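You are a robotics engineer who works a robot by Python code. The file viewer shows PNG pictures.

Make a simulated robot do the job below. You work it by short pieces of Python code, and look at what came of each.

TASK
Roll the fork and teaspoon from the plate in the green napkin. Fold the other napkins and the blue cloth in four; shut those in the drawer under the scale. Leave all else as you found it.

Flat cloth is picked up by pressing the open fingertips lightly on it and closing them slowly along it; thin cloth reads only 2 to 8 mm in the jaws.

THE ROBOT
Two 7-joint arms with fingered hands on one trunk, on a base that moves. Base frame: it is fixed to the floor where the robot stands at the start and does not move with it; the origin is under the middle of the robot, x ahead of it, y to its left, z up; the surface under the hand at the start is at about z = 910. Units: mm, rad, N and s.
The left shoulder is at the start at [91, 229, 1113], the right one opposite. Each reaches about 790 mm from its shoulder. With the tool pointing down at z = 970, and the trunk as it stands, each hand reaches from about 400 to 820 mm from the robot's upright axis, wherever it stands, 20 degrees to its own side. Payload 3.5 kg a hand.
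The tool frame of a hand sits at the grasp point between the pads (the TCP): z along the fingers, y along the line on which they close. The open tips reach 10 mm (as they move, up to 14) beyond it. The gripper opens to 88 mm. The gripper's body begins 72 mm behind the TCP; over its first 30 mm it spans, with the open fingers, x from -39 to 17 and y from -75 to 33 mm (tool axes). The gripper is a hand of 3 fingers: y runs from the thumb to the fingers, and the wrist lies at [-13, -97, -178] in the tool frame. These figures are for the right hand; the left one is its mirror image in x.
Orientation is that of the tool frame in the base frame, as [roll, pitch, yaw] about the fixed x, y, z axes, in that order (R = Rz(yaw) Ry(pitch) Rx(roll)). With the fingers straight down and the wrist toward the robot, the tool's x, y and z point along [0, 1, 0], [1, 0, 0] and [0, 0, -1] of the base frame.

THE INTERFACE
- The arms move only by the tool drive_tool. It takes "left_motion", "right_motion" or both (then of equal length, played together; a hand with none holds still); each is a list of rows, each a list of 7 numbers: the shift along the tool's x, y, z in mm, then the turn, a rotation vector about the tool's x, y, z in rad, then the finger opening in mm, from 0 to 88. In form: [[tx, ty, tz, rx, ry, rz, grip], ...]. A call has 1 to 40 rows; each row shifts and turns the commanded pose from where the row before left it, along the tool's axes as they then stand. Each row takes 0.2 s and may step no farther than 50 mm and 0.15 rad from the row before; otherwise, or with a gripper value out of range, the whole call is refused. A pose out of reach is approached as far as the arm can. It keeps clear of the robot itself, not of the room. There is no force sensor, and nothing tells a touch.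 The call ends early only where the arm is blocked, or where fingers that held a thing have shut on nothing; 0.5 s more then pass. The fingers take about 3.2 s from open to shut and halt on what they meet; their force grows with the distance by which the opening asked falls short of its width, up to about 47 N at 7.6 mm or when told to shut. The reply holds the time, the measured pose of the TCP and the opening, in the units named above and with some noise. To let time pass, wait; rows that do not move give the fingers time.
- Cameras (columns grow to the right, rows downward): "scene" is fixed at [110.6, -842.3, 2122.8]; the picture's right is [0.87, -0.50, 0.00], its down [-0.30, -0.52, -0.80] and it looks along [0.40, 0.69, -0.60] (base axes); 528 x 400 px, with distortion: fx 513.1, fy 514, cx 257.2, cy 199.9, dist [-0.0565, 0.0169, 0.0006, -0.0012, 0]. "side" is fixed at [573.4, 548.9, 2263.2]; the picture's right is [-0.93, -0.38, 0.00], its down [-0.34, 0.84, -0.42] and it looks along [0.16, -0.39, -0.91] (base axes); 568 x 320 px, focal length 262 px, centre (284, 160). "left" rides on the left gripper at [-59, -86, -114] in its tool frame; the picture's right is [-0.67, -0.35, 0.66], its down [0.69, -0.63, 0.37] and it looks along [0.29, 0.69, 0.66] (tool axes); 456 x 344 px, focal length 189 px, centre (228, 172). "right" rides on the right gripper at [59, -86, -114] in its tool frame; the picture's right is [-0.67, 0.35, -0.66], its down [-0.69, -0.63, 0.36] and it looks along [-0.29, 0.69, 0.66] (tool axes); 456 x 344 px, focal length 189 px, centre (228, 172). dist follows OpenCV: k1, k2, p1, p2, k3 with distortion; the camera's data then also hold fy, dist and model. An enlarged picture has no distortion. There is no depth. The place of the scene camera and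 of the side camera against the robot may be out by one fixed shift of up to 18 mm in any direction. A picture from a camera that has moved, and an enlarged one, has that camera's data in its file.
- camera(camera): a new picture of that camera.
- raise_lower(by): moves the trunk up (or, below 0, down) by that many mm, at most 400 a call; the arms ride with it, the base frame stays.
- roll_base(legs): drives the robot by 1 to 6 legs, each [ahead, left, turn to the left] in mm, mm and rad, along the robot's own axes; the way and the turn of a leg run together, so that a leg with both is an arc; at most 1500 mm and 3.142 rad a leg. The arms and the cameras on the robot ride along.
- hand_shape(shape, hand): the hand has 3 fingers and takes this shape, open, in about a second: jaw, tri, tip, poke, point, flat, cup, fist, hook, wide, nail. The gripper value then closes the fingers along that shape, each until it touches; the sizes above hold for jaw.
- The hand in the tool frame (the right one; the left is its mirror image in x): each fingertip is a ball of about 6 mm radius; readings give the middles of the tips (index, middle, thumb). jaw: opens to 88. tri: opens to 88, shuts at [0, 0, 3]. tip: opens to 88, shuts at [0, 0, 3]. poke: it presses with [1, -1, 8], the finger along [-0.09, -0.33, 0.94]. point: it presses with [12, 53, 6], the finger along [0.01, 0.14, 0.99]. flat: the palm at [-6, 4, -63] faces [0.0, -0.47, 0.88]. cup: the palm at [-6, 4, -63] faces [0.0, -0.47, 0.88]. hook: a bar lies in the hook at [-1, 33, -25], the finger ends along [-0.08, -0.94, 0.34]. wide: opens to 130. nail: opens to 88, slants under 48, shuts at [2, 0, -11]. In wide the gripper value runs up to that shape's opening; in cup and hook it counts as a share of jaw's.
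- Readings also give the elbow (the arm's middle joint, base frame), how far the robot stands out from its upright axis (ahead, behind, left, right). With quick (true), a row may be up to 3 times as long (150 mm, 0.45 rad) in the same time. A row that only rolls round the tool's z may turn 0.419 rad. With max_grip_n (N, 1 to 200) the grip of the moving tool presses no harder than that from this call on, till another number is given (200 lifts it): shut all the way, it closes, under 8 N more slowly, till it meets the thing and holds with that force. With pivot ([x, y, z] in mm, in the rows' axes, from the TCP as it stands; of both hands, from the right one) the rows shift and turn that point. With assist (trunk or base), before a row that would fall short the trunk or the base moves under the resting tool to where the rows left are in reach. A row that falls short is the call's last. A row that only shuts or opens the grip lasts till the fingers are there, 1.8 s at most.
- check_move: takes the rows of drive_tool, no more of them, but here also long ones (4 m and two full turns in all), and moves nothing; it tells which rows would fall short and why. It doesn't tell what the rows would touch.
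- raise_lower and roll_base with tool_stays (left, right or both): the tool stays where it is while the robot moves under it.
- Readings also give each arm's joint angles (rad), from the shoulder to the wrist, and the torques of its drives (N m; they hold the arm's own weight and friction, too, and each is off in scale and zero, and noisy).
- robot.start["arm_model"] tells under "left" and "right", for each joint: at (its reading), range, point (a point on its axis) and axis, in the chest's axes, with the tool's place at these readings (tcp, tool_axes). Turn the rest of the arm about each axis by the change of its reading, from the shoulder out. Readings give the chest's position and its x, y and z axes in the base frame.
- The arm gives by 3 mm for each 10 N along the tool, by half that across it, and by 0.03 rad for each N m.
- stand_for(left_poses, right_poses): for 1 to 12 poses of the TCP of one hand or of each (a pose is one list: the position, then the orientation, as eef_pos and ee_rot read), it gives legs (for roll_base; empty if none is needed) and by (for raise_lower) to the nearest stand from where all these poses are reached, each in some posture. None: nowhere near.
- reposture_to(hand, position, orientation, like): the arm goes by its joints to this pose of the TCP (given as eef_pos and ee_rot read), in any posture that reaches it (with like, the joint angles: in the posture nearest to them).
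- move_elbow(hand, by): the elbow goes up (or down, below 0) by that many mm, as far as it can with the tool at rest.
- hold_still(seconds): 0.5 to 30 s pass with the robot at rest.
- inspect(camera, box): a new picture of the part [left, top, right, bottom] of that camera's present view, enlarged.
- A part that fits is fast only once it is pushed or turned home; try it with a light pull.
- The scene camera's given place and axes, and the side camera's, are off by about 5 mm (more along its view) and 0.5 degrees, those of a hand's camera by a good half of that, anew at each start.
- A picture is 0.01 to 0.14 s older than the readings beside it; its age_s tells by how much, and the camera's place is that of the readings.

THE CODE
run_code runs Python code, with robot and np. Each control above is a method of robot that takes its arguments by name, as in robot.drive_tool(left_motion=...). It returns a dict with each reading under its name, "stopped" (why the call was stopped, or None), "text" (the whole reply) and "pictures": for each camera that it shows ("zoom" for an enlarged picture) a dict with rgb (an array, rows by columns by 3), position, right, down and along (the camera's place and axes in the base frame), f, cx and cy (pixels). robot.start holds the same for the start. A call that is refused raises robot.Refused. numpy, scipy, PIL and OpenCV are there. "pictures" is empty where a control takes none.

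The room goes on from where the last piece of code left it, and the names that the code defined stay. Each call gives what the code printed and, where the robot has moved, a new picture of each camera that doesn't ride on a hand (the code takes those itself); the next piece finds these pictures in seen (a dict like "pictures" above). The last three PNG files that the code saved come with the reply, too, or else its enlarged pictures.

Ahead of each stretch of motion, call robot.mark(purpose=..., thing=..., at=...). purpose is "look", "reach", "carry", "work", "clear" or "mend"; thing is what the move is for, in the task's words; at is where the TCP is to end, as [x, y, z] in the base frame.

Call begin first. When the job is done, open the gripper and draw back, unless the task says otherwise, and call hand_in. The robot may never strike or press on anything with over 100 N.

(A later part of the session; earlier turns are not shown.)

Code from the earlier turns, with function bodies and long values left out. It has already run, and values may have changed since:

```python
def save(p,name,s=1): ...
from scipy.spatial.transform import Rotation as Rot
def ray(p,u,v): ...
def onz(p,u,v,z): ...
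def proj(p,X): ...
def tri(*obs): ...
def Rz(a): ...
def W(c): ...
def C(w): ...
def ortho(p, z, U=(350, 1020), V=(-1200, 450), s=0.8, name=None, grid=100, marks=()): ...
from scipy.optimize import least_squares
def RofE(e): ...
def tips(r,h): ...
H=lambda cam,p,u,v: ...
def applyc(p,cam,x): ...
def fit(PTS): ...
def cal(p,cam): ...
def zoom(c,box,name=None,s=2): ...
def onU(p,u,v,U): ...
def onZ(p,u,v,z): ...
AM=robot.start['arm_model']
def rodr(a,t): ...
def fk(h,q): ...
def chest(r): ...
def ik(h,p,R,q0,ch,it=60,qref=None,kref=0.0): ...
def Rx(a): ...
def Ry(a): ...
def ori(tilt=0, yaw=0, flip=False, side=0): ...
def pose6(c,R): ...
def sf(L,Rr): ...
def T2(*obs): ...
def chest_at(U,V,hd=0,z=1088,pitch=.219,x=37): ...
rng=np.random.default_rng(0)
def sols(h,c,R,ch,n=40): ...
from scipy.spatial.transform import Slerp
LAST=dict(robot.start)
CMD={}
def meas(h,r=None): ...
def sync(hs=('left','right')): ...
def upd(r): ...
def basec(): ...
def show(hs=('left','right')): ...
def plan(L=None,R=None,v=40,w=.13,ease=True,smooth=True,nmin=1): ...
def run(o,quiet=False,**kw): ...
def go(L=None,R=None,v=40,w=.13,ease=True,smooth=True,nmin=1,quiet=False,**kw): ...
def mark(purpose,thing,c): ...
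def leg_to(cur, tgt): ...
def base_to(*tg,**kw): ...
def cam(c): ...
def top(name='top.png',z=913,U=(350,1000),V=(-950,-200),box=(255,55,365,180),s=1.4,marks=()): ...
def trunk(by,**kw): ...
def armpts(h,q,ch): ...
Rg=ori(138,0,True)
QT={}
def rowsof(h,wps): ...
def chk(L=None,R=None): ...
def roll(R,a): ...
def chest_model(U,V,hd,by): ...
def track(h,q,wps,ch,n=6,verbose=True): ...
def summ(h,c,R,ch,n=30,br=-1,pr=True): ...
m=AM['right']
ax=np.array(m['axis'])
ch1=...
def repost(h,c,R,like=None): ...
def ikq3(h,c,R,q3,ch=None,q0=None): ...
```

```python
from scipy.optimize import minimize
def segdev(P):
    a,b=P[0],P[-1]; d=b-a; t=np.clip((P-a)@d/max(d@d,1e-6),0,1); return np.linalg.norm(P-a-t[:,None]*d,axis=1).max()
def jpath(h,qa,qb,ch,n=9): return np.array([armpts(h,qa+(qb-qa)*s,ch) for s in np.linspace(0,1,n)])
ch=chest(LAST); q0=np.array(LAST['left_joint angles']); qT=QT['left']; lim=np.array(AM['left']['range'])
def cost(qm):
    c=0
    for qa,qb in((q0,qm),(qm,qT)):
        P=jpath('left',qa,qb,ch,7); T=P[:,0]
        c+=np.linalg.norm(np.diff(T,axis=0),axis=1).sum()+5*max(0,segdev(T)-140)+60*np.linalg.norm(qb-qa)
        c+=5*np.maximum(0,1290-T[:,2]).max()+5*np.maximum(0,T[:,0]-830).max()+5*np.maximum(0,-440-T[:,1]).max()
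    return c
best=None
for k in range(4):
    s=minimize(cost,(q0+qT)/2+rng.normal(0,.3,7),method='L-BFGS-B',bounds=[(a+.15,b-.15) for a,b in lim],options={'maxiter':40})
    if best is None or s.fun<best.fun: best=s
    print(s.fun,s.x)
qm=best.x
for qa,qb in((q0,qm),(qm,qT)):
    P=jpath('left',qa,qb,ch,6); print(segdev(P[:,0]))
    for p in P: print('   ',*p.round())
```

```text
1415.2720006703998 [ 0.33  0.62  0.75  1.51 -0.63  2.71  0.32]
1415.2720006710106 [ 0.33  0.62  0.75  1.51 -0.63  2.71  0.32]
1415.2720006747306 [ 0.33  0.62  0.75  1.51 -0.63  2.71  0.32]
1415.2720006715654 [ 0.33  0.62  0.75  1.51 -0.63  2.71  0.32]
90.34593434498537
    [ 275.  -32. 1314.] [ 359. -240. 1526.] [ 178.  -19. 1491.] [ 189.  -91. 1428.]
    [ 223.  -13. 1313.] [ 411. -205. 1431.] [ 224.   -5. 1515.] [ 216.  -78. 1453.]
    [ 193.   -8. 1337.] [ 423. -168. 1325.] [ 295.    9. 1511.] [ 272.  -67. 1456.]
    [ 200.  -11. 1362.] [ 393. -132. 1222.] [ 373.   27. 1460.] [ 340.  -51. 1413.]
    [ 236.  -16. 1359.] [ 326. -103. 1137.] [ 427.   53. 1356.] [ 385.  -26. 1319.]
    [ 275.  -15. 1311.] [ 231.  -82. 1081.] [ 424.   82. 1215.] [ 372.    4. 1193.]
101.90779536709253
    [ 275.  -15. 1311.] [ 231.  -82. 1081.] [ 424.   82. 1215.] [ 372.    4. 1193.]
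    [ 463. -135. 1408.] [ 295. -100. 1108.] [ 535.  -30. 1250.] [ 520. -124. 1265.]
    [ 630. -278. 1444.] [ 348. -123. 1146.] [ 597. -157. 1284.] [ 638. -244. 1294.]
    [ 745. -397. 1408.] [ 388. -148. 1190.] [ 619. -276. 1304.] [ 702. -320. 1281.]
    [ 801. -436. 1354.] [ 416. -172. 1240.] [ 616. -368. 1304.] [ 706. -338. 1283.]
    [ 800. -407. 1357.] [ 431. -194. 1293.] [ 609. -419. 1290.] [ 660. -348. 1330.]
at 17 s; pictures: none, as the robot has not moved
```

```python
def plantd(X):
    X=np.atleast_2d(X); r=np.hypot(X[:,0]-455,X[:,1]-140)-100; dz=X[:,2]-1225
    return np.where((r<0)&(dz<0),np.maximum(r,dz),np.hypot(np.maximum(r,0),np.maximum(dz,0)))
def cost(qm):
    c=0
    for qa,qb in((q0,qm),(qm,qT)):
        P=jpath('left',qa,qb,ch,7); T=P[:,0]
        c+=np.linalg.norm(np.diff(T,axis=0),axis=1).sum()+5*max(0,segdev(T)-140)+80*np.linalg.norm(qb-qa)
        c+=5*np.maximum(0,T[:,0]-830).max()+5*np.maximum(0,-440-T[:,1]).max()+5*np.maximum(0,270-T[:,0]).max()
        c+=8*np.maximum(0,130-plantd(P.reshape(-1,3))).max()
    return c
res_=[]
for k in range(8):
    s=minimize(cost,np.clip((q0+qT)/2+rng.normal(0,.9,7),lim[:,0]+.2,lim[:,1]-.2),method='L-BFGS-B',bounds=[(a+.15,b-.15) for a,b in lim],options={'maxiter':40})
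    res_.append(s); print(s.fun,s.x)
qm=min(res_,key=lambda s:s.fun).x
for qa,qb in((q0,qm),(qm,qT)):
    P=jpath('left',qa,qb,ch,6); print(segdev(P[:,0]),plantd(P.reshape(-1,3)).min())
    for p in P: print('   ',*p.round())
```

```text
2509.874572809468 [ 0.69  0.56  0.47  1.54  0.33  1.55 -2.5 ]
3229.0599559167313 [ 0.34  0.22  1.02  2.35 -0.24  0.52 -1.82]
1826.1052298645407 [0.74 0.44 0.49 1.13 0.03 2.12 0.14]
2038.5543560971746 [ 0.89  0.92  0.1   1.23 -0.25  2.71  1.62]
2712.4550751304196 [ 1.16  0.34  1.11  1.15 -0.3   1.51 -0.8 ]
2028.9254671139647 [ 2.13  0.14  2.15  0.18 -1.18  1.83  0.49]
1830.9145746010001 [ 0.81  0.59  0.26  0.97 -0.15  2.62  0.29]
2481.7484675050473 [0.28 0.66 0.85 2.06 2.06 1.16 0.65]
142.93421886112165 129.99694324947808
    [ 275.  -32. 1314.] [ 359. -240. 1526.] [ 178.  -19. 1491.] [ 189.  -91. 1428.]
    [ 237.   16. 1349.] [ 405. -223. 1453.] [ 237.  -12. 1550.] [ 214.  -70. 1476.]
    [ 237.   39. 1405.] [ 429. -205. 1369.] [ 340.  -19. 1569.] [ 281.  -66. 1509.]
    [ 289.   43. 1447.] [ 427. -186. 1281.] [ 464.  -31. 1520.] [ 380.  -72. 1495.]
    [ 382.   35. 1439.] [ 400. -169. 1195.] [ 565.  -39. 1391.] [ 481.  -81. 1413.]
    [ 477.   22. 1353.] [ 347. -155. 1120.] [ 597.  -41. 1202.] [ 539.  -88. 1263.]
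124.61642991625942 129.99694324947808
    [ 477.   22. 1353.] [ 347. -155. 1120.] [ 597.  -41. 1202.] [ 539.  -88. 1263.]
    [ 626. -140. 1474.] [ 377. -164. 1154.] [ 638. -139. 1271.] [ 634. -210. 1336.]
    [ 733. -320. 1481.] [ 399. -174. 1189.] [ 649. -238. 1315.] [ 699. -320. 1330.]
    [ 794. -428. 1415.] [ 415. -183. 1224.] [ 641. -325. 1330.] [ 724. -361. 1295.]
    [ 817. -441. 1357.] [ 425. -190. 1259.] [ 625. -388. 1319.] [ 710. -349. 1294.]
    [ 800. -407. 1357.] [ 431. -194. 1293.] [ 609. -419. 1290.] [ 660. -348. 1330.]
at 17 s; pictures: none, as the robot has not moved
```

```python
for yw,rl in((0,0),(0,40),(0,-40),(-15,0)):
    print(yw,rl); chk(L=[((480,-110,1340),roll(ori(25,yw),rl*.3),40),((640,-220,1350),roll(ori(50,yw),rl*.7)),((750,-300,1350),roll(ori(70,yw),rl))])
for yw,rl in((0,0),(0,40),(0,-40)):
    q,w_,mm=track('left',q0,[((480,-110,1340),roll(ori(25,yw),rl*.3)),((640,-220,1350),roll(ori(50,yw),rl*.7)),((750,-300,1350),roll(ori(70,yw),rl))],ch)
    P=jpath('left',q,qT,ch,9); print('dev',segdev(P[:,0]),plantd(P.reshape(-1,3)).min(),P[:,0,0].max())
```

```text
0 0
left hand would fall short: row 2 (row 2: the arm would meet the robot's body; short by 36.0 mm and 0.087 rad; another posture of the arm reaches the last pose; with assist the robot looks for a place from which the rows are in reach)
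left fingertips at the last pose, as now bent (base frame): [[825.0, -9.0, 1396.0], [822.0, 4.0, 1396.0], [791.0, -17.0, 1303.0]]
0 40
left hand would fall short: row 2, 3 (row 2: the arm would meet the robot's body; short by 18.0 mm and 0.052 rad; another posture of the arm reaches the last pose; with assist the robot looks for a place from which the rows are in reach)
left fingertips at the last pose, as now bent (base frame): [[832.0, -40.0, 1382.0], [832.0, -29.0, 1391.0], [783.0, 14.0, 1314.0]]
0 -40
left hand would fall short: row 3 (row 3: the arm would meet the robot's body; short by 88.0 mm and 0.262 rad; another posture of the arm reaches the last pose; with assist the robot looks for a place from which the rows are in reach)
left fingertips at the last pose, as now bent (base frame): [[811.0, 20.0, 1388.0], [805.0, 30.0, 1380.0], [806.0, -46.0, 1314.0]]
-15 0
left hand would fall short: row 2, 3 (row 2: the arm would meet the robot's body; short by 12.0 mm and 0.035 rad; another posture of the arm reaches the last pose; with assist the robot looks for a place from which the rows are in reach)
left fingertips at the last pose, as now bent (base frame): [[825.0, -14.0, 1396.0], [825.0, 0.0, 1396.0], [790.0, -13.0, 1303.0]]
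   left [ 480 -110 1340] [1.95 0.01 1.52 2.32 0.97 2.78 0.28] err 0 0.00 elb [ 416. -361. 1404.] wr [ 317.  -97. 1460.]
   left [ 640 -220 1350] [ 1.31 -0.38  1.04  2.19  2.47  1.8   1.72] err 2 0.00 elb [ 382. -417. 1205.] wr [ 441. -206. 1391.]
   left [ 750 -300 1350] [0.81 0.06 0.18 1.77 2.84 0.77 2.98] err 4 0.03 elb [ 362. -278. 1103.] wr [ 550. -287. 1320.]
dev 284.67230345546494 244.7638708305006 800.2853757915389
   left [ 480 -110 1340] [2.1  0.08 1.67 2.26 0.93 2.68 0.07] err 0 0.00 elb [ 400. -354. 1451.] wr [ 321.  -77. 1462.]
   left [ 640 -220 1350] [ 1.59 -0.31  1.39  2.1   2.25  2.26  0.83] err 0 0.00 elb [ 402. -416. 1276.] wr [ 453. -163. 1403.]
   left [ 750 -300 1350] [ 1.71 -0.38  1.68  1.73  2.84  1.64  0.61] err 17 0.03 elb [ 389. -441. 1293.] wr [ 558. -217. 1352.]
dev 516.3129295451528 244.7638708305006 800.2853757915389
   left [ 480 -110 1340] [ 1.77 -0.03  1.34  2.37  1.    2.84  0.54] err 0 0.00 elb [ 427. -360. 1352.] wr [ 317. -118. 1460.]
   left [ 640 -220 1350] [ 1.06 -0.32  0.63  2.19  2.24  1.62  2.58] err 0 0.00 elb [ 368. -391. 1153.] wr [ 445. -254. 1394.]
   left [ 750 -300 1350] [ 1.35 -0.38  1.06  1.89  2.37  0.53  2.98] err 212 0.43 elb [ 384. -420. 1214.] wr [ 520. -232. 1384.]
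dev 447.97011384835514 244.7638708305006 800.2853757915389
at 17 s; pictures: scene, side
```

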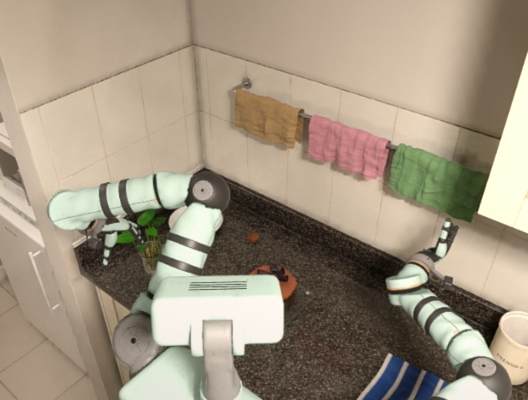

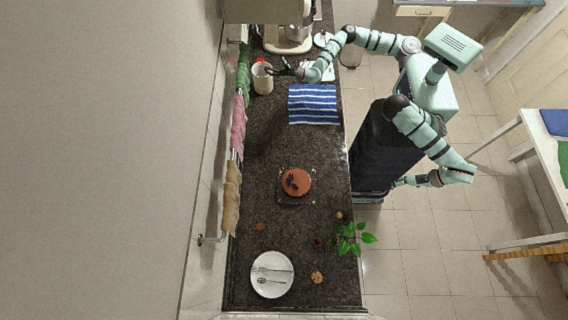

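```python
from scipy.interpolate import CubicSpline
def fkc(h,q,ch):
    x,Rr,P,Ax=fk(h,q); cp,cR=ch; x=cR@x+cp; Rr=cR@Rr; P=P@cR.T+cp
    return C(x),Rr,C(P[3]),C(P[5]),C(x+Rr@np.array([59 if h=='right' else -59,-86,-114]))
def resid(z,n=13):
    Q=CubicSpline([0,.25,.5,.75,1],np.vstack([q0,z.reshape(3,7),qT]),bc_type='natural')(np.linspace(0,1,n))
    F=[fkc('left',q,ch) for q in Q]; T=np.array([f[0] for f in F])
    r=[np.diff(T,axis=0).ravel(),50*np.diff(Q,axis=0).ravel(),[60*np.linalg.norm(Rot.from_matrix(F[i][1].T@F[i+1][1]).as_rotvec()) for i in range(n-1)]]
    pts=np.array([[f[0],f[2],f[3],f[4]] for f in F]).reshape(-1,3)
    r+=[3*np.maximum(0,135-plantd(pts)),3*np.maximum(0,T[:,0]-825),3*np.maximum(0,-430-T[:,1]),3*np.maximum(0,-330-np.array([f[2][1] for f in F]))]
    r+=[500*np.maximum(0,Q-(lim[:,1]-.2)).ravel(),500*np.maximum(0,(lim[:,0]+.2)-Q).ravel()]
    return np.concatenate(r)
s=least_squares(resid,np.linspace(q0,qT,5)[1:4].ravel(),max_nfev=40)
QS=CubicSpline([0,.25,.5,.75,1],np.vstack([q0,s.x.reshape(3,7),qT]),bc_type='natural')
FF=[fkc('left',q,ch) for q in QS(np.linspace(0,1,13))]
for q,f in zip(QS(np.linspace(0,1,13)),FF): print(q.round(2),f[0].round(),f[2].round(),f[3].round())
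FF=[fkc('left',q,ch) for q in QS(np.linspace(0,1,31))]
Lp=[(f[0],f[1],40) for f in FF[1:-1]]+[((800,-408,1355),Rg)]
chk(L=Lp+[((700,-408,1300),ori(90,0,True)),((700,-310,1150),ori(60,0,True)),((520,-310,935),ori(58,0,True))])
```

```text
[ 2.25  0.52  1.43  2.24  0.44  2.32 -0.02] [ 275.  -32. 1314.] [ 359. -240. 1526.] [ 178.  -19. 1491.]
[ 1.92  0.27  1.36  1.96 -0.01  2.53 -0.09] [ 295.  -53. 1336.] [ 422. -288. 1423.] [ 336.  -37. 1534.]
[ 1.58  0.05  1.27  1.71 -0.41  2.66 -0.17] [ 333.  -79. 1344.] [ 438. -320. 1307.] [ 494.  -88. 1467.]
[ 1.26 -0.08  1.14  1.55 -0.72  2.66 -0.29] [ 374. -107. 1344.] [ 416. -331. 1205.] [ 575. -135. 1340.]
[ 0.97 -0.1   0.96  1.5  -0.9   2.48 -0.46] [ 416. -135. 1351.] [ 377. -316. 1128.] [ 582. -147. 1235.]
[ 0.71 -0.02  0.74  1.53 -0.98  2.14 -0.65] [ 467. -169. 1360.] [ 335. -280. 1076.] [ 559. -135. 1182.]
[ 0.54  0.14  0.51  1.61 -1.    1.72 -0.81] [ 524. -209. 1362.] [ 299. -227. 1051.] [ 536. -124. 1178.]
[ 0.46  0.36  0.28  1.7  -1.    1.27 -0.91] [ 578. -250. 1361.] [ 281. -165. 1058.] [ 525. -129. 1206.]
[ 0.49  0.58  0.04  1.77 -0.95  0.79 -0.97] [ 624. -285. 1363.] [ 285. -114. 1089.] [ 526. -157. 1238.]
[ 0.61  0.74 -0.23  1.77 -0.82  0.3  -1.  ] [ 671. -312. 1368.] [ 308.  -89. 1131.] [ 540. -203. 1257.]
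[ 0.83  0.77 -0.54  1.68 -0.6  -0.2  -1.03] [ 727. -343. 1362.] [ 350. -100. 1174.] [ 566. -267. 1264.]
[ 1.11  0.72 -0.87  1.54 -0.3  -0.69 -1.07] [ 777. -382. 1347.] [ 397. -139. 1225.] [ 592. -345. 1271.]
[ 1.42  0.62 -1.22  1.35  0.03 -1.19 -1.12] [ 800. -407. 1357.] [ 431. -194. 1293.] [ 609. -419. 1290.]
left hand would fall short: row 28, 29, 30, 31, 32, 33 (row 28: the arm would meet the robot's body; short by 14.0 mm and 0.105 rad; another posture of the arm reaches the last pose; with assist the robot looks for a place from which the rows are in reach)
left fingertips at the last pose, as now bent (base frame): [[569.0, -108.0, 894.0], [575.0, -121.0, 892.0], [620.0, -94.0, 978.0]]
at 17 s; pictures: scene, side
```

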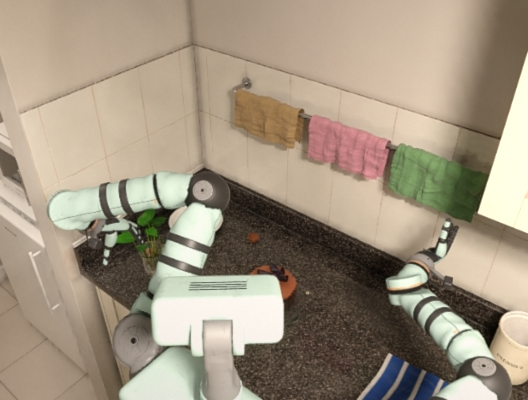

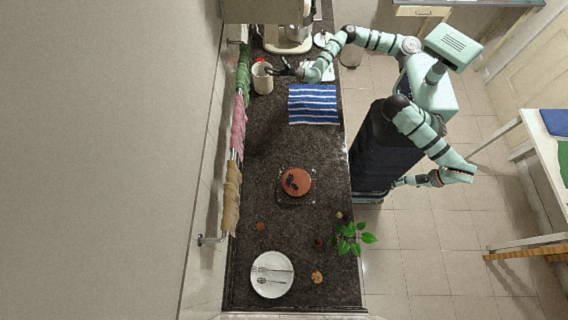

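```python
for s_ in(.3,.36,.42,.48,.54):
    qm=QS(s_); o=[]
    for qa,qb in((q0,qm),(qm,qT)):
        P=jpath('left',qa,qb,ch,13); o+=[segdev(P[:,0]),plantd(P.reshape(-1,3)).min(),P[:,0,2].min(),P[:,0,0].min(),P[:,0,0].max()]
    print(s_,np.round(o))
```

```text
0.3 [  53.  173. 1314.  255.  399.  322.  209. 1347.  399.  800.]
0.36 [  84.  173. 1314.  234.  431.  257.  209. 1354.  431.  800.]
0.42 [ 125.  173. 1314.  207.  470.  196.  193. 1357.  470.  800.]
0.48 [ 173.  168. 1313.  177.  511.  145.  179. 1357.  511.  800.]
0.54 [ 224.  168. 1312.  146.  551.  102.  174. 1352.  551.  800.]
at 17 s; pictures: none, as the robot has not moved
```

```python
qm=QS(.455); f=fkc('left',qm,ch)
mark('reach','green napkin',(800,-408,1355))
repost('left',f[0],f[1],qm)
repost('left',(800,-408,1355),Rg,qT)
```

```text
Traceback (most recent call last):
  File "code34", line 4, in <module>
    repost('left',f[0],f[1],qm)
    ~~~~~~^^^^^^^^^^^^^^^^^^^^^
  File "code28", line 4, in repost
    r=upd(robot.reposture_to(hand=h,position=p6[:3],orientation=p6[3:],**kw)); CMD[h]=(W(c),R)
          ~~~~~~~~~~~~~~~~~~^^^^^^^^^^^^^^^^^^^^^^^^^^^^^^^^^^^^^^^^^^^^^^^^
Refused: it found no way there; nothing moved
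at 17 s; pictures: scene, side
```

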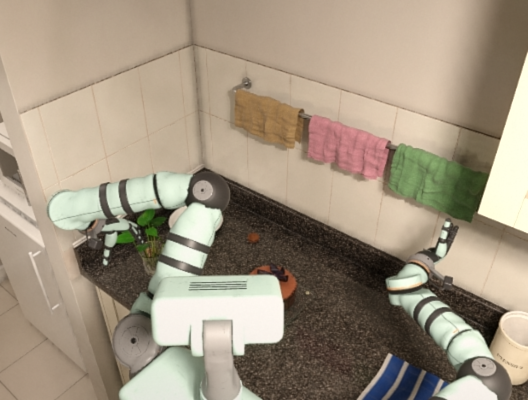

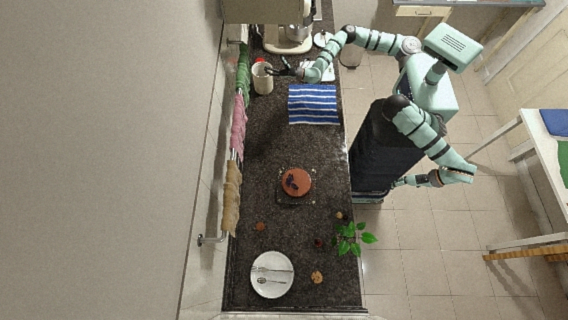

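```python
_resid=resid
def resid2(z,n=13):
    Q=CubicSpline([0,.25,.5,.75,1],np.vstack([q0,z.reshape(3,7),qT]),bc_type='natural')(np.linspace(0,1,n))
    return np.r_[_resid(z,n),900*np.maximum(0,.35-Q[:,1]),500*np.maximum(0,Q[:,5]-2.45)]
s=least_squares(resid2,np.linspace(q0,qT,5)[1:4].ravel(),max_nfev=50)
QS=CubicSpline([0,.25,.5,.75,1],np.vstack([q0,s.x.reshape(3,7),qT]),bc_type='natural')
for q in QS(np.linspace(0,1,13)):
    f=fkc('left',q,ch); print(q.round(2),f[0].round(),f[2].round(),f[3].round())
for s_ in(.3,.36,.42,.48,.54):
    qm=QS(s_); o=[]
    for qa,qb in((q0,qm),(qm,qT)):
        P=jpath('left',qa,qb,ch,13); o+=[segdev(P[:,0]),plantd(P.reshape(-1,3)).min(),P[:,0,2].min(),P[:,0,0].min(),P[:,0,0].max()]
    print(s_,np.round(o))
```

```text
[ 2.25  0.52  1.43  2.24  0.44  2.32 -0.02] [ 275.  -32. 1314.] [ 359. -240. 1526.] [ 178.  -19. 1491.]
[1.77 0.41 1.15 1.99 0.17 2.42 0.16] [ 249.  -16. 1354.] [ 428. -235. 1398.] [ 291.  -34. 1551.]
[ 1.34  0.34  0.89  1.78 -0.08  2.48  0.27] [ 279.  -31. 1387.] [ 433. -221. 1264.] [ 440.  -64. 1505.]
[ 0.98  0.33  0.66  1.62 -0.28  2.45  0.23] [ 330.  -62. 1395.] [ 394. -197. 1164.] [ 532.  -83. 1388.]
[ 0.72  0.41  0.46  1.55 -0.4   2.3   0.02] [ 383. -102. 1403.] [ 345. -162. 1113.] [ 553.  -82. 1294.]
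[ 0.57  0.54  0.3   1.55 -0.46  2.03 -0.3 ] [ 443. -151. 1409.] [ 305. -121. 1100.] [ 545.  -74. 1251.]
[ 0.5   0.69  0.16  1.6  -0.51  1.67 -0.59] [ 504. -204. 1405.] [ 282.  -86. 1110.] [ 534.  -78. 1248.]
[ 0.5   0.8   0.02  1.69 -0.55  1.24 -0.78] [ 560. -253. 1393.] [ 275.  -63. 1130.] [ 526. -101. 1263.]
[ 0.56  0.87 -0.13  1.77 -0.56  0.76 -0.88] [ 612. -289. 1388.] [ 284.  -54. 1150.] [ 526. -142. 1279.]
[ 0.69  0.89 -0.32  1.79 -0.51  0.27 -0.94] [ 666. -315. 1390.] [ 312.  -62. 1171.] [ 537. -197. 1287.]
[ 0.89  0.84 -0.58  1.71 -0.38 -0.22 -1.  ] [ 727. -345. 1376.] [ 354.  -90. 1197.] [ 563. -265. 1286.]
[ 1.14  0.74 -0.89  1.55 -0.19 -0.71 -1.06] [ 778. -382. 1351.] [ 399. -136. 1237.] [ 590. -346. 1284.]
[ 1.42  0.62 -1.22  1.35  0.03 -1.19 -1.12] [ 800. -407. 1357.] [ 431. -194. 1293.] [ 609. -419. 1290.]
0.3 [ 105.  173. 1314.  212.  361.  215.  175. 1357.  361.  801.]
0.36 [ 141.  148. 1314.  190.  402.  146.  148. 1352.  402.  803.]
0.42 [ 182.  135. 1314.  164.  446.   90.  135. 1345.  446.  804.]
0.48 [ 226.  132. 1314.  137.  490.   48.  132. 1338.  490.  805.]
0.54 [ 270.  141. 1314.  111.  532.   30.  141. 1335.  532.  804.]
at 17 s; pictures: none, as the robot has not moved
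```

```python
qm=QS(.345); f=fkc('left',qm,ch)
mark('reach','green napkin',(800,-408,1355))
repost('left',f[0],f[1],qm)
P=jpath('left',np.array(LAST['left_joint angles']),qT,chest(LAST),13); print(segdev(P[:,0]),plantd(P.reshape(-1,3)).min())
if plantd(P.reshape(-1,3)).min()>110: repost('left',(800,-408,1355),Rg,qT)
```

```text
Traceback (most recent call last):
  File "code36", line 4, in <module>
    repost('left',f[0],f[1],qm)
    ~~~~~~^^^^^^^^^^^^^^^^^^^^^
  File "code28", line 4, in repost
    r=upd(robot.reposture_to(hand=h,position=p6[:3],orientation=p6[3:],**kw)); CMD[h]=(W(c),R)
          ~~~~~~~~~~~~~~~~~~^^^^^^^^^^^^^^^^^^^^^^^^^^^^^^^^^^^^^^^^^^^^^^^^
Refused: it found no way there; nothing moved
at 17 s; pictures: scene, side
```

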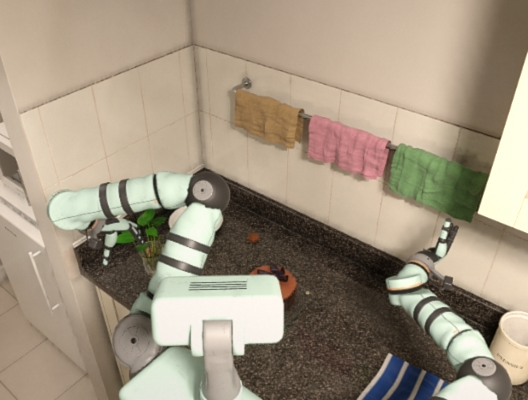

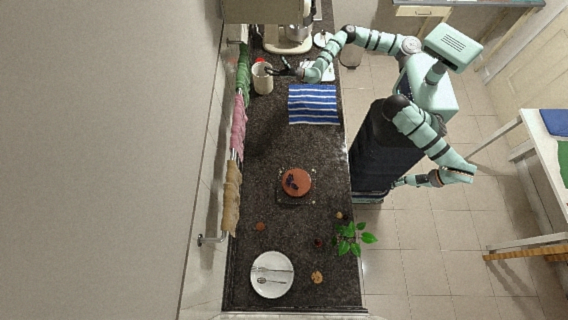

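```python
FF=[fkc('left',q,ch) for q in QS(np.linspace(0,1,31))]
Lp=[(f[0],f[1],40) for f in FF[1:-1]]+[((800,-408,1355),Rg)]
chk(L=Lp+[((700,-408,1300),ori(90,0,True)),((700,-310,1150),ori(60,0,True)),((520,-310,935),ori(58,0,True))])
print(sum(np.linalg.norm(Rot.from_matrix(FF[i][1].T@FF[i+1][1]).as_rotvec()) for i in range(30)))
```

```text
left hand would fall short: row 28, 29, 30, 31, 32, 33 (row 28: joint 5 at its end (1 is at the shoulder); short by 20.0 mm and 0.175 rad; another posture of the arm reaches the last pose; with assist the robot looks for a place from which the rows are in reach)
left fingertips at the last pose, as now bent (base frame): [[569.0, -108.0, 893.0], [575.0, -121.0, 892.0], [620.0, -94.0, 978.0]]
6.467678716512194
at 17 s; pictures: scene, side
```

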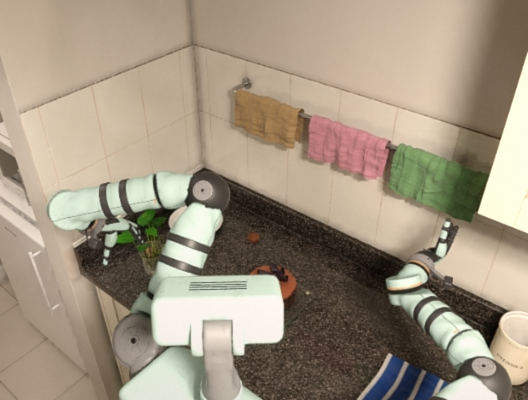

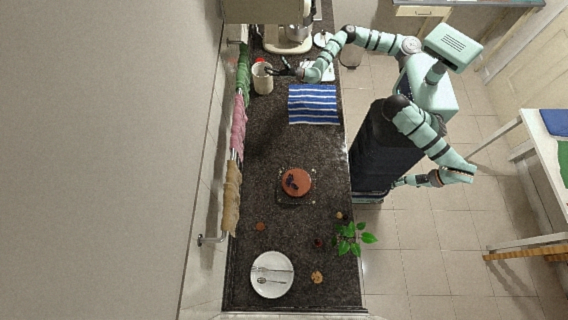

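```python
for end,t,yw,rl in[((810,-70,1420),70,20,0),((810,-70,1420),85,20,40),((810,-70,1420),90,25,90),((820,-150,1400),90,10,90),((810,-70,1420),60,20,-60),((820,-150,1420),110,10,150),((800,-100,1450),100,10,90),((800,-100,1450),100,30,-60)]:
    wp=[((520,-20,1385),roll(ori(t*.45,yw*.6),rl*.4)),(end,roll(ori(t,yw),rl))]
    q,w_,mm=track('left',q0,wp,ch,n=10,verbose=False)
    P=jpath('left',q,qT,ch,13); print(end,t,yw,rl,q.round(2),'w %.0f mm %.2f'%(w_,mm),'dev %.0f'%segdev(P[:,0]),plantd(P.reshape(-1,3)).min().round(),P[:,0,0].max().round())
    print('    ',robot.check_move(left_motion=rowsof('left',wp))['text'].split('\n')[0])
```

```text
(810, -70, 1420) 70 20 0 [1.14 0.29 0.6  1.26 2.84 0.59 2.77] w 32 mm 0.02 dev 262 245.0 812.0
     left hand would fall short: row 2 (row 2: joint 5 at its end (1 is at the shoulder); short by 50.0 mm and 0.122 rad; another posture of the arm reaches the last pose; with assist the robot looks for a place from which the rows are in reach)
(810, -70, 1420) 85 20 40 [1.93 0.29 2.24 1.17 2.84 1.38 0.02] w 1 mm 0.02 dev 507 191.0 810.0
     every row is in reach
(810, -70, 1420) 90 25 90 [ 1.69  0.23  1.57  1.11  2.68  1.48 -0.1 ] w 0 mm 0.18 dev 434 226.0 810.0
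     every row is in reach
(820, -150, 1400) 90 10 90 [ 1.8   0.19  1.83  1.08  2.49  1.68 -0.37] w 0 mm 0.27 dev 468 234.0 820.0
     every row is in reach
(810, -70, 1420) 60 20 -60 [1.54 0.15 0.9  0.97 1.55 1.04 2.98] w 150 mm 0.02 dev 373 245.0 813.0
     left hand would fall short: row 2 (row 2: the arm would meet the robot's body; short by 99.0 mm and 0.314 rad; another posture of the arm reaches the last pose; with assist the robot looks for a place from which the rows are in reach)
(820, -150, 1420) 110 10 150 [ 1.88  0.03  1.78  1.24  2.29  1.33 -1.09] w 0 mm 0.29 dev 484 245.0 820.0
     every row is in reach
(800, -100, 1450) 100 10 90 [ 1.85  0.34  1.91  1.03  2.48  1.76 -0.56] w 0 mm 0.28 dev 435 228.0 808.0
     every row is in reach
(800, -100, 1450) 100 30 -60 [ 1.69 -0.04  1.66  0.83  2.84 -0.85  2.98] w 58 mm 0.02 dev 341 245.0 811.0
     left hand would fall short: row 2 (row 2: the arm would meet the robot's body; short by 143.0 mm and 0.559 rad; another posture of the arm reaches the last pose; with assist the robot looks for a place from which the rows are in reach)
at 17 s; pictures: scene, side
```

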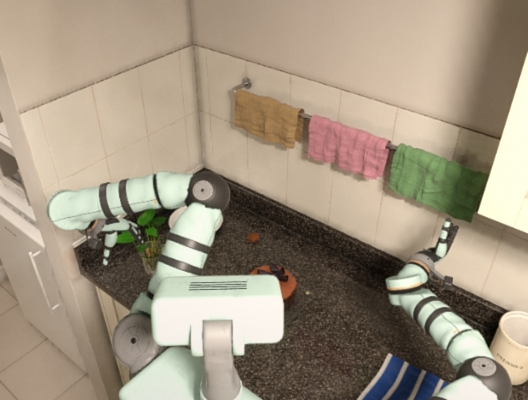

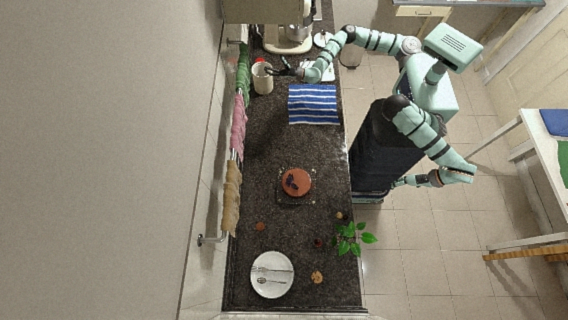

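```python
def cost(qm):
    c=0
    for qa,qb in((q0,qm),(qm,qT)):
        P=jpath('left',qa,qb,ch,7); T=P[:,0]
        c+=np.linalg.norm(np.diff(T,axis=0),axis=1).sum()+8*max(0,segdev(T)-150)+80*np.linalg.norm(qb-qa)
        c+=5*np.maximum(0,T[:,0]-835).max()+5*np.maximum(0,-450-T[:,1]).max()+5*np.maximum(0,min(T[0,2],T[-1,2])-25-T[:,2]).max()
        c+=8*np.maximum(0,130-plantd(P.reshape(-1,3))).max()
    return c
bd=[(a+.25,b-.25) for a,b in lim]; bd[1]=(.3,2); bd[5]=(-1,1.6); bd[3]=(.4,2.2)
res_=[]
for k in range(8):
    s=minimize(cost,np.clip((q0+qT)/2+rng.normal(0,.6,7),[b[0] for b in bd],[b[1] for b in bd]),method='L-BFGS-B',bounds=bd,options={'maxiter':40})
    res_.append(s)
res_.sort(key=lambda s:s.fun)
for s in res_:
    qm=s.x; print(round(s.fun),qm,fkc('left',qm,ch)[0].round(),[round(segdev(jpath('left',a,b,ch,11)[:,0])) for a,b in((q0,qm),(qm,qT))])
```

```text
1658 [0.63 0.56 0.56 1.73 0.38 1.6  0.46] [ 345.    4. 1475.] [150, 147]
1691 [ 0.45  0.56  0.69  2.01  0.27  1.6  -0.9 ] [ 261.   -9. 1475.] [150, 142]
1897 [ 0.31  0.41  1.05  2.2   0.53  0.71 -2.16] [ 209.   69. 1463.] [151, 147]
1914 [ 0.44  0.32  0.44  1.56  0.25  1.45 -0.47] [ 504.    0. 1346.] [171, 65]
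2008 [ 0.88  0.53  0.53  1.12  0.22  1.6  -0.63] [ 533.   76. 1457.] [193, 148]
2282 [ 0.52  0.31  0.93  2.18 -0.65  0.99  0.51] [ 350. -105. 1497.] [210, 143]
2477 [ 0.42  0.32  1.2   2.2  -0.66  0.42 -1.83] [ 255.   54. 1477.] [202, 165]
2479 [ 0.7   0.44  0.76  1.81 -0.57  0.86  0.21] [ 470.  -52. 1541.] [243, 129]
at 17 s; pictures: none, as the robot has not moved
```

```python
mark('reach','green napkin',(800,-408,1355))
for s in res_[:2]:
    qm=s.x; f=fkc('left',qm,ch)
    try:
        repost('left',f[0],f[1],qm); break
    except robot.Refused as e: print('refused',qm)
P=jpath('left',np.array(LAST['left_joint angles']),qT,chest(LAST),13); print(segdev(P[:,0]),plantd(P.reshape(-1,3)).min())
```

```text
refused [0.63 0.56 0.56 1.73 0.38 1.6  0.46]
refused [ 0.45  0.56  0.69  2.01  0.27  1.6  -0.9 ]
597.5610713588727 173.27326523905032
at 17 s; pictures: scene, side
```

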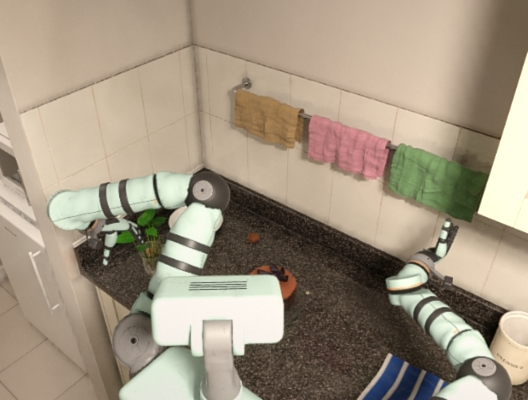

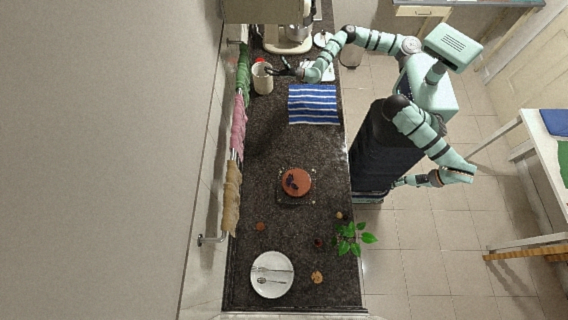

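```python
def resid3(z,n=13):
    Q=CubicSpline([0,.25,.5,.75,1],np.vstack([q0,z.reshape(3,7),qT]),bc_type='natural')(np.linspace(0,1,n))
    F=[fkc('left',q,ch) for q in Q]; T=np.array([f[0] for f in F])
    r=[np.diff(T,axis=0).ravel(),40*np.diff(Q,axis=0).ravel(),np.ravel([330*Rot.from_matrix(F[i][1].T@F[i+1][1]).as_rotvec() for i in range(n-1)])]
    pts=np.array([[f[0],f[2],f[3],f[4]] for f in F]).reshape(-1,3)
    r+=[3*np.maximum(0,135-plantd(pts)),3*np.maximum(0,T[:,0]-825),3*np.maximum(0,-430-T[:,1]),900*np.maximum(0,.2-Q[:,1])]
    r+=[500*np.maximum(0,Q-(lim[:,1]-.3)).ravel(),500*np.maximum(0,(lim[:,0]+.3)-Q).ravel()]
    return np.concatenate(r)
s=least_squares(resid3,np.linspace(q0,qT,5)[1:4].ravel(),max_nfev=50)
QS=CubicSpline([0,.25,.5,.75,1],np.vstack([q0,s.x.reshape(3,7),qT]),bc_type='natural')
for q in QS(np.linspace(0,1,13)):
    f=fkc('left',q,ch); print(q.round(2),f[0].round(),f[2].round(),f[3].round())
FF=[fkc('left',q,ch) for q in QS(np.linspace(0,1,31))]
Lp=[(f[0],f[1],45) for f in FF[1:-1]]+[((800,-408,1355),Rg)]
print(sum(np.linalg.norm(Rot.from_matrix(FF[i][1].T@FF[i+1][1]).as_rotvec()) for i in range(30)))
chk(L=Lp+[((700,-408,1300),ori(90,0,True)),((700,-310,1150),ori(60,0,True)),((520,-310,935),ori(58,0,True))])
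```

```text
[ 2.25  0.52  1.43  2.24  0.44  2.32 -0.02] [ 275.  -32. 1314.] [ 359. -240. 1526.] [ 178.  -19. 1491.]
[ 2.21  0.66  1.21  2.25 -0.17  2.52 -0.39] [ 174.  -90. 1323.] [ 352. -198. 1522.] [ 118.  -32. 1509.]
[ 2.06  0.81  1.04  2.26 -0.7   2.64 -0.75] [ 112. -159. 1354.] [ 355. -152. 1493.] [  87.  -54. 1525.]
[ 1.71  0.96  0.95  2.26 -1.06  2.6  -1.1 ] [ 101. -219. 1402.] [ 360.  -93. 1418.] [ 101.  -70. 1540.]
[ 1.12  1.11  0.96  2.25 -1.18  2.35 -1.44] [ 150. -252. 1446.] [ 315.  -25. 1307.] [ 155.  -73. 1540.]
[ 0.5   1.25  0.95  2.23 -1.14  1.93 -1.71] [ 238. -268. 1457.] [ 216.   18. 1249.] [ 226.  -75. 1520.]
[ 0.11  1.35  0.78  2.22 -1.01  1.4  -1.86] [ 340. -282. 1436.] [ 154.   31. 1252.] [ 307.  -84. 1467.]
[ 0.15  1.4   0.35  2.22 -0.87  0.82 -1.85] [ 437. -306. 1405.] [ 166.   30. 1259.] [ 375. -113. 1393.]
[ 0.47  1.39 -0.21  2.19 -0.73  0.26 -1.73] [ 524. -333. 1389.] [ 217.   20. 1262.] [ 427. -162. 1336.]
[ 0.86  1.29 -0.71  2.1  -0.58 -0.24 -1.57] [ 604. -355. 1383.] [ 283.   -7. 1273.] [ 473. -220. 1306.]
[ 1.13  1.12 -1.02  1.91 -0.39 -0.63 -1.41] [ 684. -366. 1378.] [ 345.  -51. 1283.] [ 523. -276. 1293.]
[ 1.3   0.88 -1.16  1.65 -0.18 -0.93 -1.26] [ 754. -380. 1371.] [ 397. -115. 1289.] [ 573. -342. 1289.]
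[ 1.42  0.62 -1.22  1.35  0.03 -1.19 -1.12] [ 800. -407. 1357.] [ 431. -194. 1293.] [ 609. -419. 1290.]
3.458798583174447
left hand would fall short: row 7, 8, 9, 10, 11, 12, 13, 14, 15, 16, 17, 18, 19, 20, 21, 22, 23, 24, 25, 26, 27, 28, 29, 30, 31, 32, 33 (row 7: the arm would meet the robot's body; short by 6.0 mm and 0.035 rad; another posture of the arm reaches the last pose; with assist the robot looks for a place from which the rows are in reach)
left fingertips at the last pose, as now bent (base frame): [[569.0, -108.0, 894.0], [574.0, -121.0, 892.0], [619.0, -94.0, 978.0]]
at 17 s; pictures: scene, side
```

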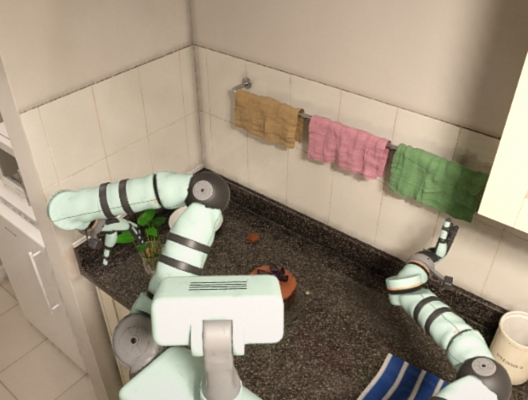

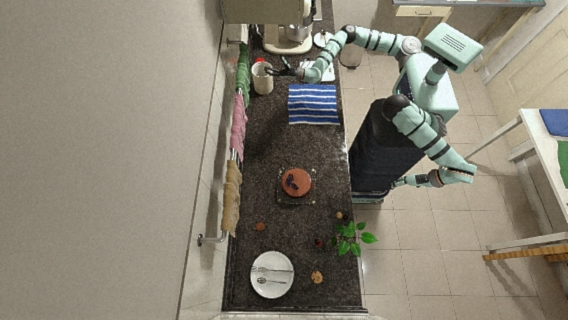

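```python
def resid4(z,n=13):
    Q=CubicSpline([0,.25,.5,.75,1],np.vstack([q0,z.reshape(3,7),qT]),bc_type='natural')(np.linspace(0,1,n))
    F=[fkc('left',q,ch) for q in Q]; T=np.array([f[0] for f in F])
    r=[np.diff(T,axis=0).ravel(),40*np.diff(Q,axis=0).ravel(),np.ravel([250*Rot.from_matrix(F[i][1].T@F[i+1][1]).as_rotvec() for i in range(n-1)])]
    pts=np.array([[f[0],f[2],f[3],f[4]] for f in F]).reshape(-1,3)
    r+=[3*np.maximum(0,135-plantd(pts)),3*np.maximum(0,T[:,0]-825),3*np.maximum(0,-430-T[:,1]),900*np.maximum(0,.2-Q[:,1]),4*np.maximum(0,280-np.linalg.norm(T-[130,-278,1329],axis=1)),900*np.maximum(0,Q[:,5]-2.4)]
    r+=[500*np.maximum(0,Q-(lim[:,1]-.3)).ravel(),500*np.maximum(0,(lim[:,0]+.3)-Q).ravel()]
    return np.concatenate(r)
s=least_squares(resid4,s.x,max_nfev=60)
QS=CubicSpline([0,.25,.5,.75,1],np.vstack([q0,s.x.reshape(3,7),qT]),bc_type='natural')
for q in QS(np.linspace(0,1,13)):
    f=fkc('left',q,ch); print(q.round(2),f[0].round(),f[2].round(),f[3].round())
FF=[fkc('left',q,ch) for q in QS(np.linspace(0,1,31))]
Lp=[(f[0],f[1],45) for f in FF[1:-1]]+[((800,-408,1355),Rg)]
print(sum(np.linalg.norm(Rot.from_matrix(FF[i][1].T@FF[i+1][1]).as_rotvec()) for i in range(30)))
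chk(L=Lp+[((700,-408,1300),ori(90,0,True)),((700,-310,1150),ori(60,0,True)),((520,-310,935),ori(58,0,True))])
```

```text
[ 2.25  0.52  1.43  2.24  0.44  2.32 -0.02] [ 275.  -32. 1314.] [ 359. -240. 1526.] [ 178.  -19. 1491.]
[2.17 0.5  1.46 2.   0.13 2.33 0.07] [ 255.  -31. 1329.] [ 376. -241. 1505.] [ 241.   12. 1527.]
[ 2.05  0.47  1.46  1.79 -0.18  2.35  0.09] [ 232.  -22. 1362.] [ 398. -237. 1471.] [ 310.   27. 1543.]
[ 1.83  0.46  1.41  1.67 -0.49  2.38 -0.05] [ 215.  -21. 1407.] [ 422. -225. 1411.] [ 369.   33. 1528.]
[ 1.5   0.45  1.27  1.65 -0.78  2.42 -0.4 ] [ 222.  -44. 1451.] [ 433. -199. 1317.] [ 406.   35. 1481.]
[ 1.13  0.46  1.07  1.7  -1.02  2.4  -0.84] [ 266.  -90. 1477.] [ 406. -165. 1216.] [ 424.   28. 1428.]
[ 0.82  0.53  0.82  1.76 -1.17  2.24 -1.23] [ 340. -152. 1474.] [ 354. -129. 1148.] [ 440.    3. 1389.]
[ 0.63  0.65  0.53  1.79 -1.21  1.86 -1.47] [ 430. -215. 1454.] [ 312.  -94. 1129.] [ 466.  -37. 1365.]
[ 0.59  0.77  0.22  1.78 -1.13  1.34 -1.55] [ 526. -269. 1431.] [ 296.  -70. 1141.] [ 501.  -88. 1341.]
[ 0.66  0.85 -0.11  1.72 -0.95  0.72 -1.52] [ 622. -305. 1413.] [ 309.  -65. 1164.] [ 540. -149. 1313.]
[ 0.85  0.83 -0.47  1.63 -0.68  0.09 -1.43] [ 714. -337. 1393.] [ 348.  -86. 1190.] [ 577. -228. 1290.]
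[ 1.12  0.74 -0.84  1.5  -0.34 -0.55 -1.28] [ 781. -379. 1363.] [ 396. -132. 1232.] [ 602. -326. 1283.]
[ 1.42  0.62 -1.22  1.35  0.03 -1.19 -1.12] [ 800. -407. 1357.] [ 431. -194. 1293.] [ 609. -419. 1290.]
4.9034950104479345
left hand would fall short: row 28, 29, 30, 31, 32, 33 (row 28: the arm would meet the robot's body; short by 5.0 mm and 0.035 rad; another posture of the arm reaches the last pose; with assist the robot looks for a place from which the rows are in reach)
left fingertips at the last pose, as now bent (base frame): [[570.0, -108.0, 894.0], [575.0, -121.0, 892.0], [620.0, -94.0, 978.0]]
at 17 s; pictures: scene, side
```

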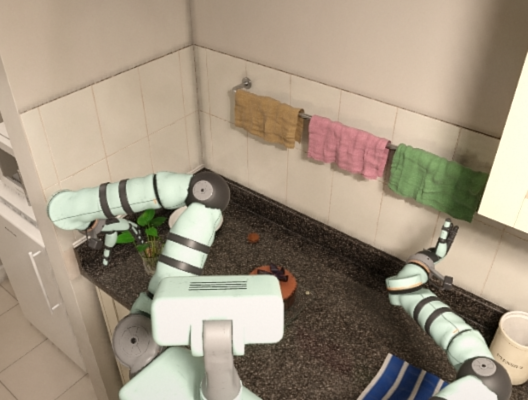

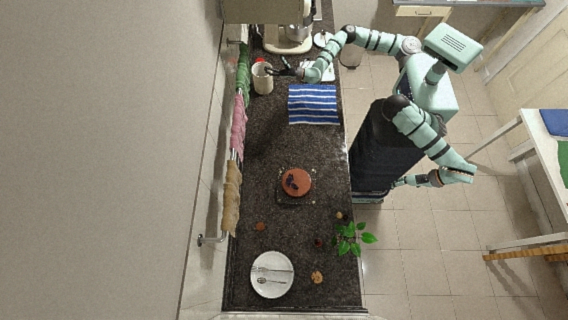

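```python
mark('reach','green napkin',(800,-408,1355))
go(L=Lp[:20],w=.145,v=48)
P=jpath('left',np.array(LAST['left_joint angles']),qT,chest(LAST),13); print(segdev(P[:,0]),plantd(P.reshape(-1,3)).min())
try: repost('left',(800,-408,1355),Rg,qT)
except robot.Refused as e: print(e)
```

```text
t 23.1 stopped None base [ 107.15 -507.63    0.  ] chest [  84.39 -506.36 1294.7 ] pitch 0.024
  left [ 523.97 -269.11 1432.5 ] off [-2.13 -0.58  1.7 ] ang 0.008 g 44.1 q [ 0.86  0.21  0.73  1.82 -2.04  2.1  -1.53] elb [ 373. -221. 1122.]
227.35574829524023 179.40378611934497
t 26.6 stopped None base [ 107.15 -507.63    0.  ] chest [  84.21 -506.83 1296.7 ] pitch 0.023
  left [ 799.76 -408.03 1355.7 ] off [-0.24 -0.03  0.7 ] ang 0.004 g 44.1 q [ 1.6   0.66 -1.52  1.38  0.17 -1.27 -0.88] elb [ 432. -198. 1344.]
at 27 s; pictures: scene, side
```

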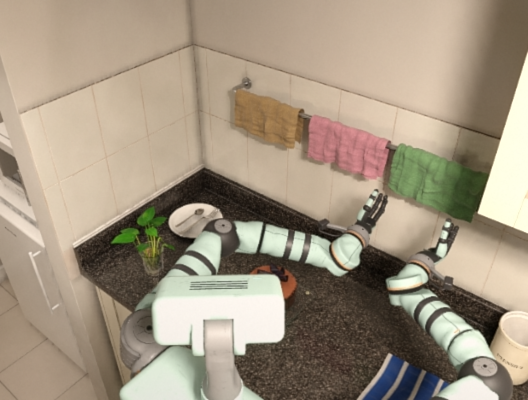

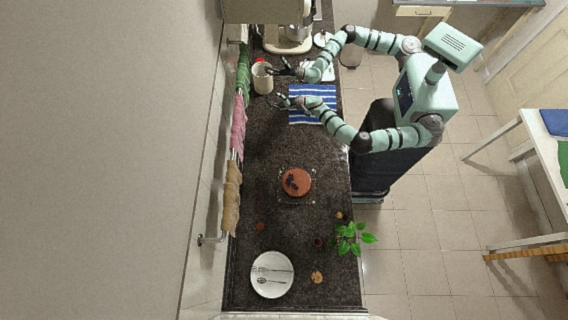

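```python
a1=cam('left');b1=cam('right'); 
al1=zoom('left',[100,0,456,270]); ar1=zoom('right',[0,0,356,270])
save(np.hstack([al1['rgb'],ar1['rgb']]),'h1.png',2)
mark('reach','green napkin',(800,-505,1255))
trunk(-100)
al2=zoom('left',[100,0,456,270]); ar2=zoom('right',[0,0,356,270])
save(np.hstack([al2['rgb'],ar2['rgb']]),'h2.png',2)
a2=cam('left');b2=cam('right'); save(np.hstack([a2['rgb'],b2['rgb']]),'h.png',1.7)
```

```text
t 28.3 stopped None base [ 107.25 -507.67    0.  ] chest [ 106.94 -506.8  1192.5 ] pitch 0.097
  left [ 799.27 -408.17 1256.9 ] off [0. 0. 0.] ang 0.000 g 44.1 q [ 1.35  0.63 -1.    1.51  0.01 -1.26 -1.3 ] elb [ 447. -184. 1152.]
  right [ 798.99 -602.37 1257.  ] off [0. 0. 0.] ang 0.000 g 87.9 q [ 1.34  0.63 -0.99  1.52  0.02 -1.27 -1.31] elb [ 449. -828. 1150.]
[-269.0, 186.0] [740.0, 260.0, 390.0, 390.0]
at 28 s; pictures: scene, side, h1.png, h2.png, h.png
```

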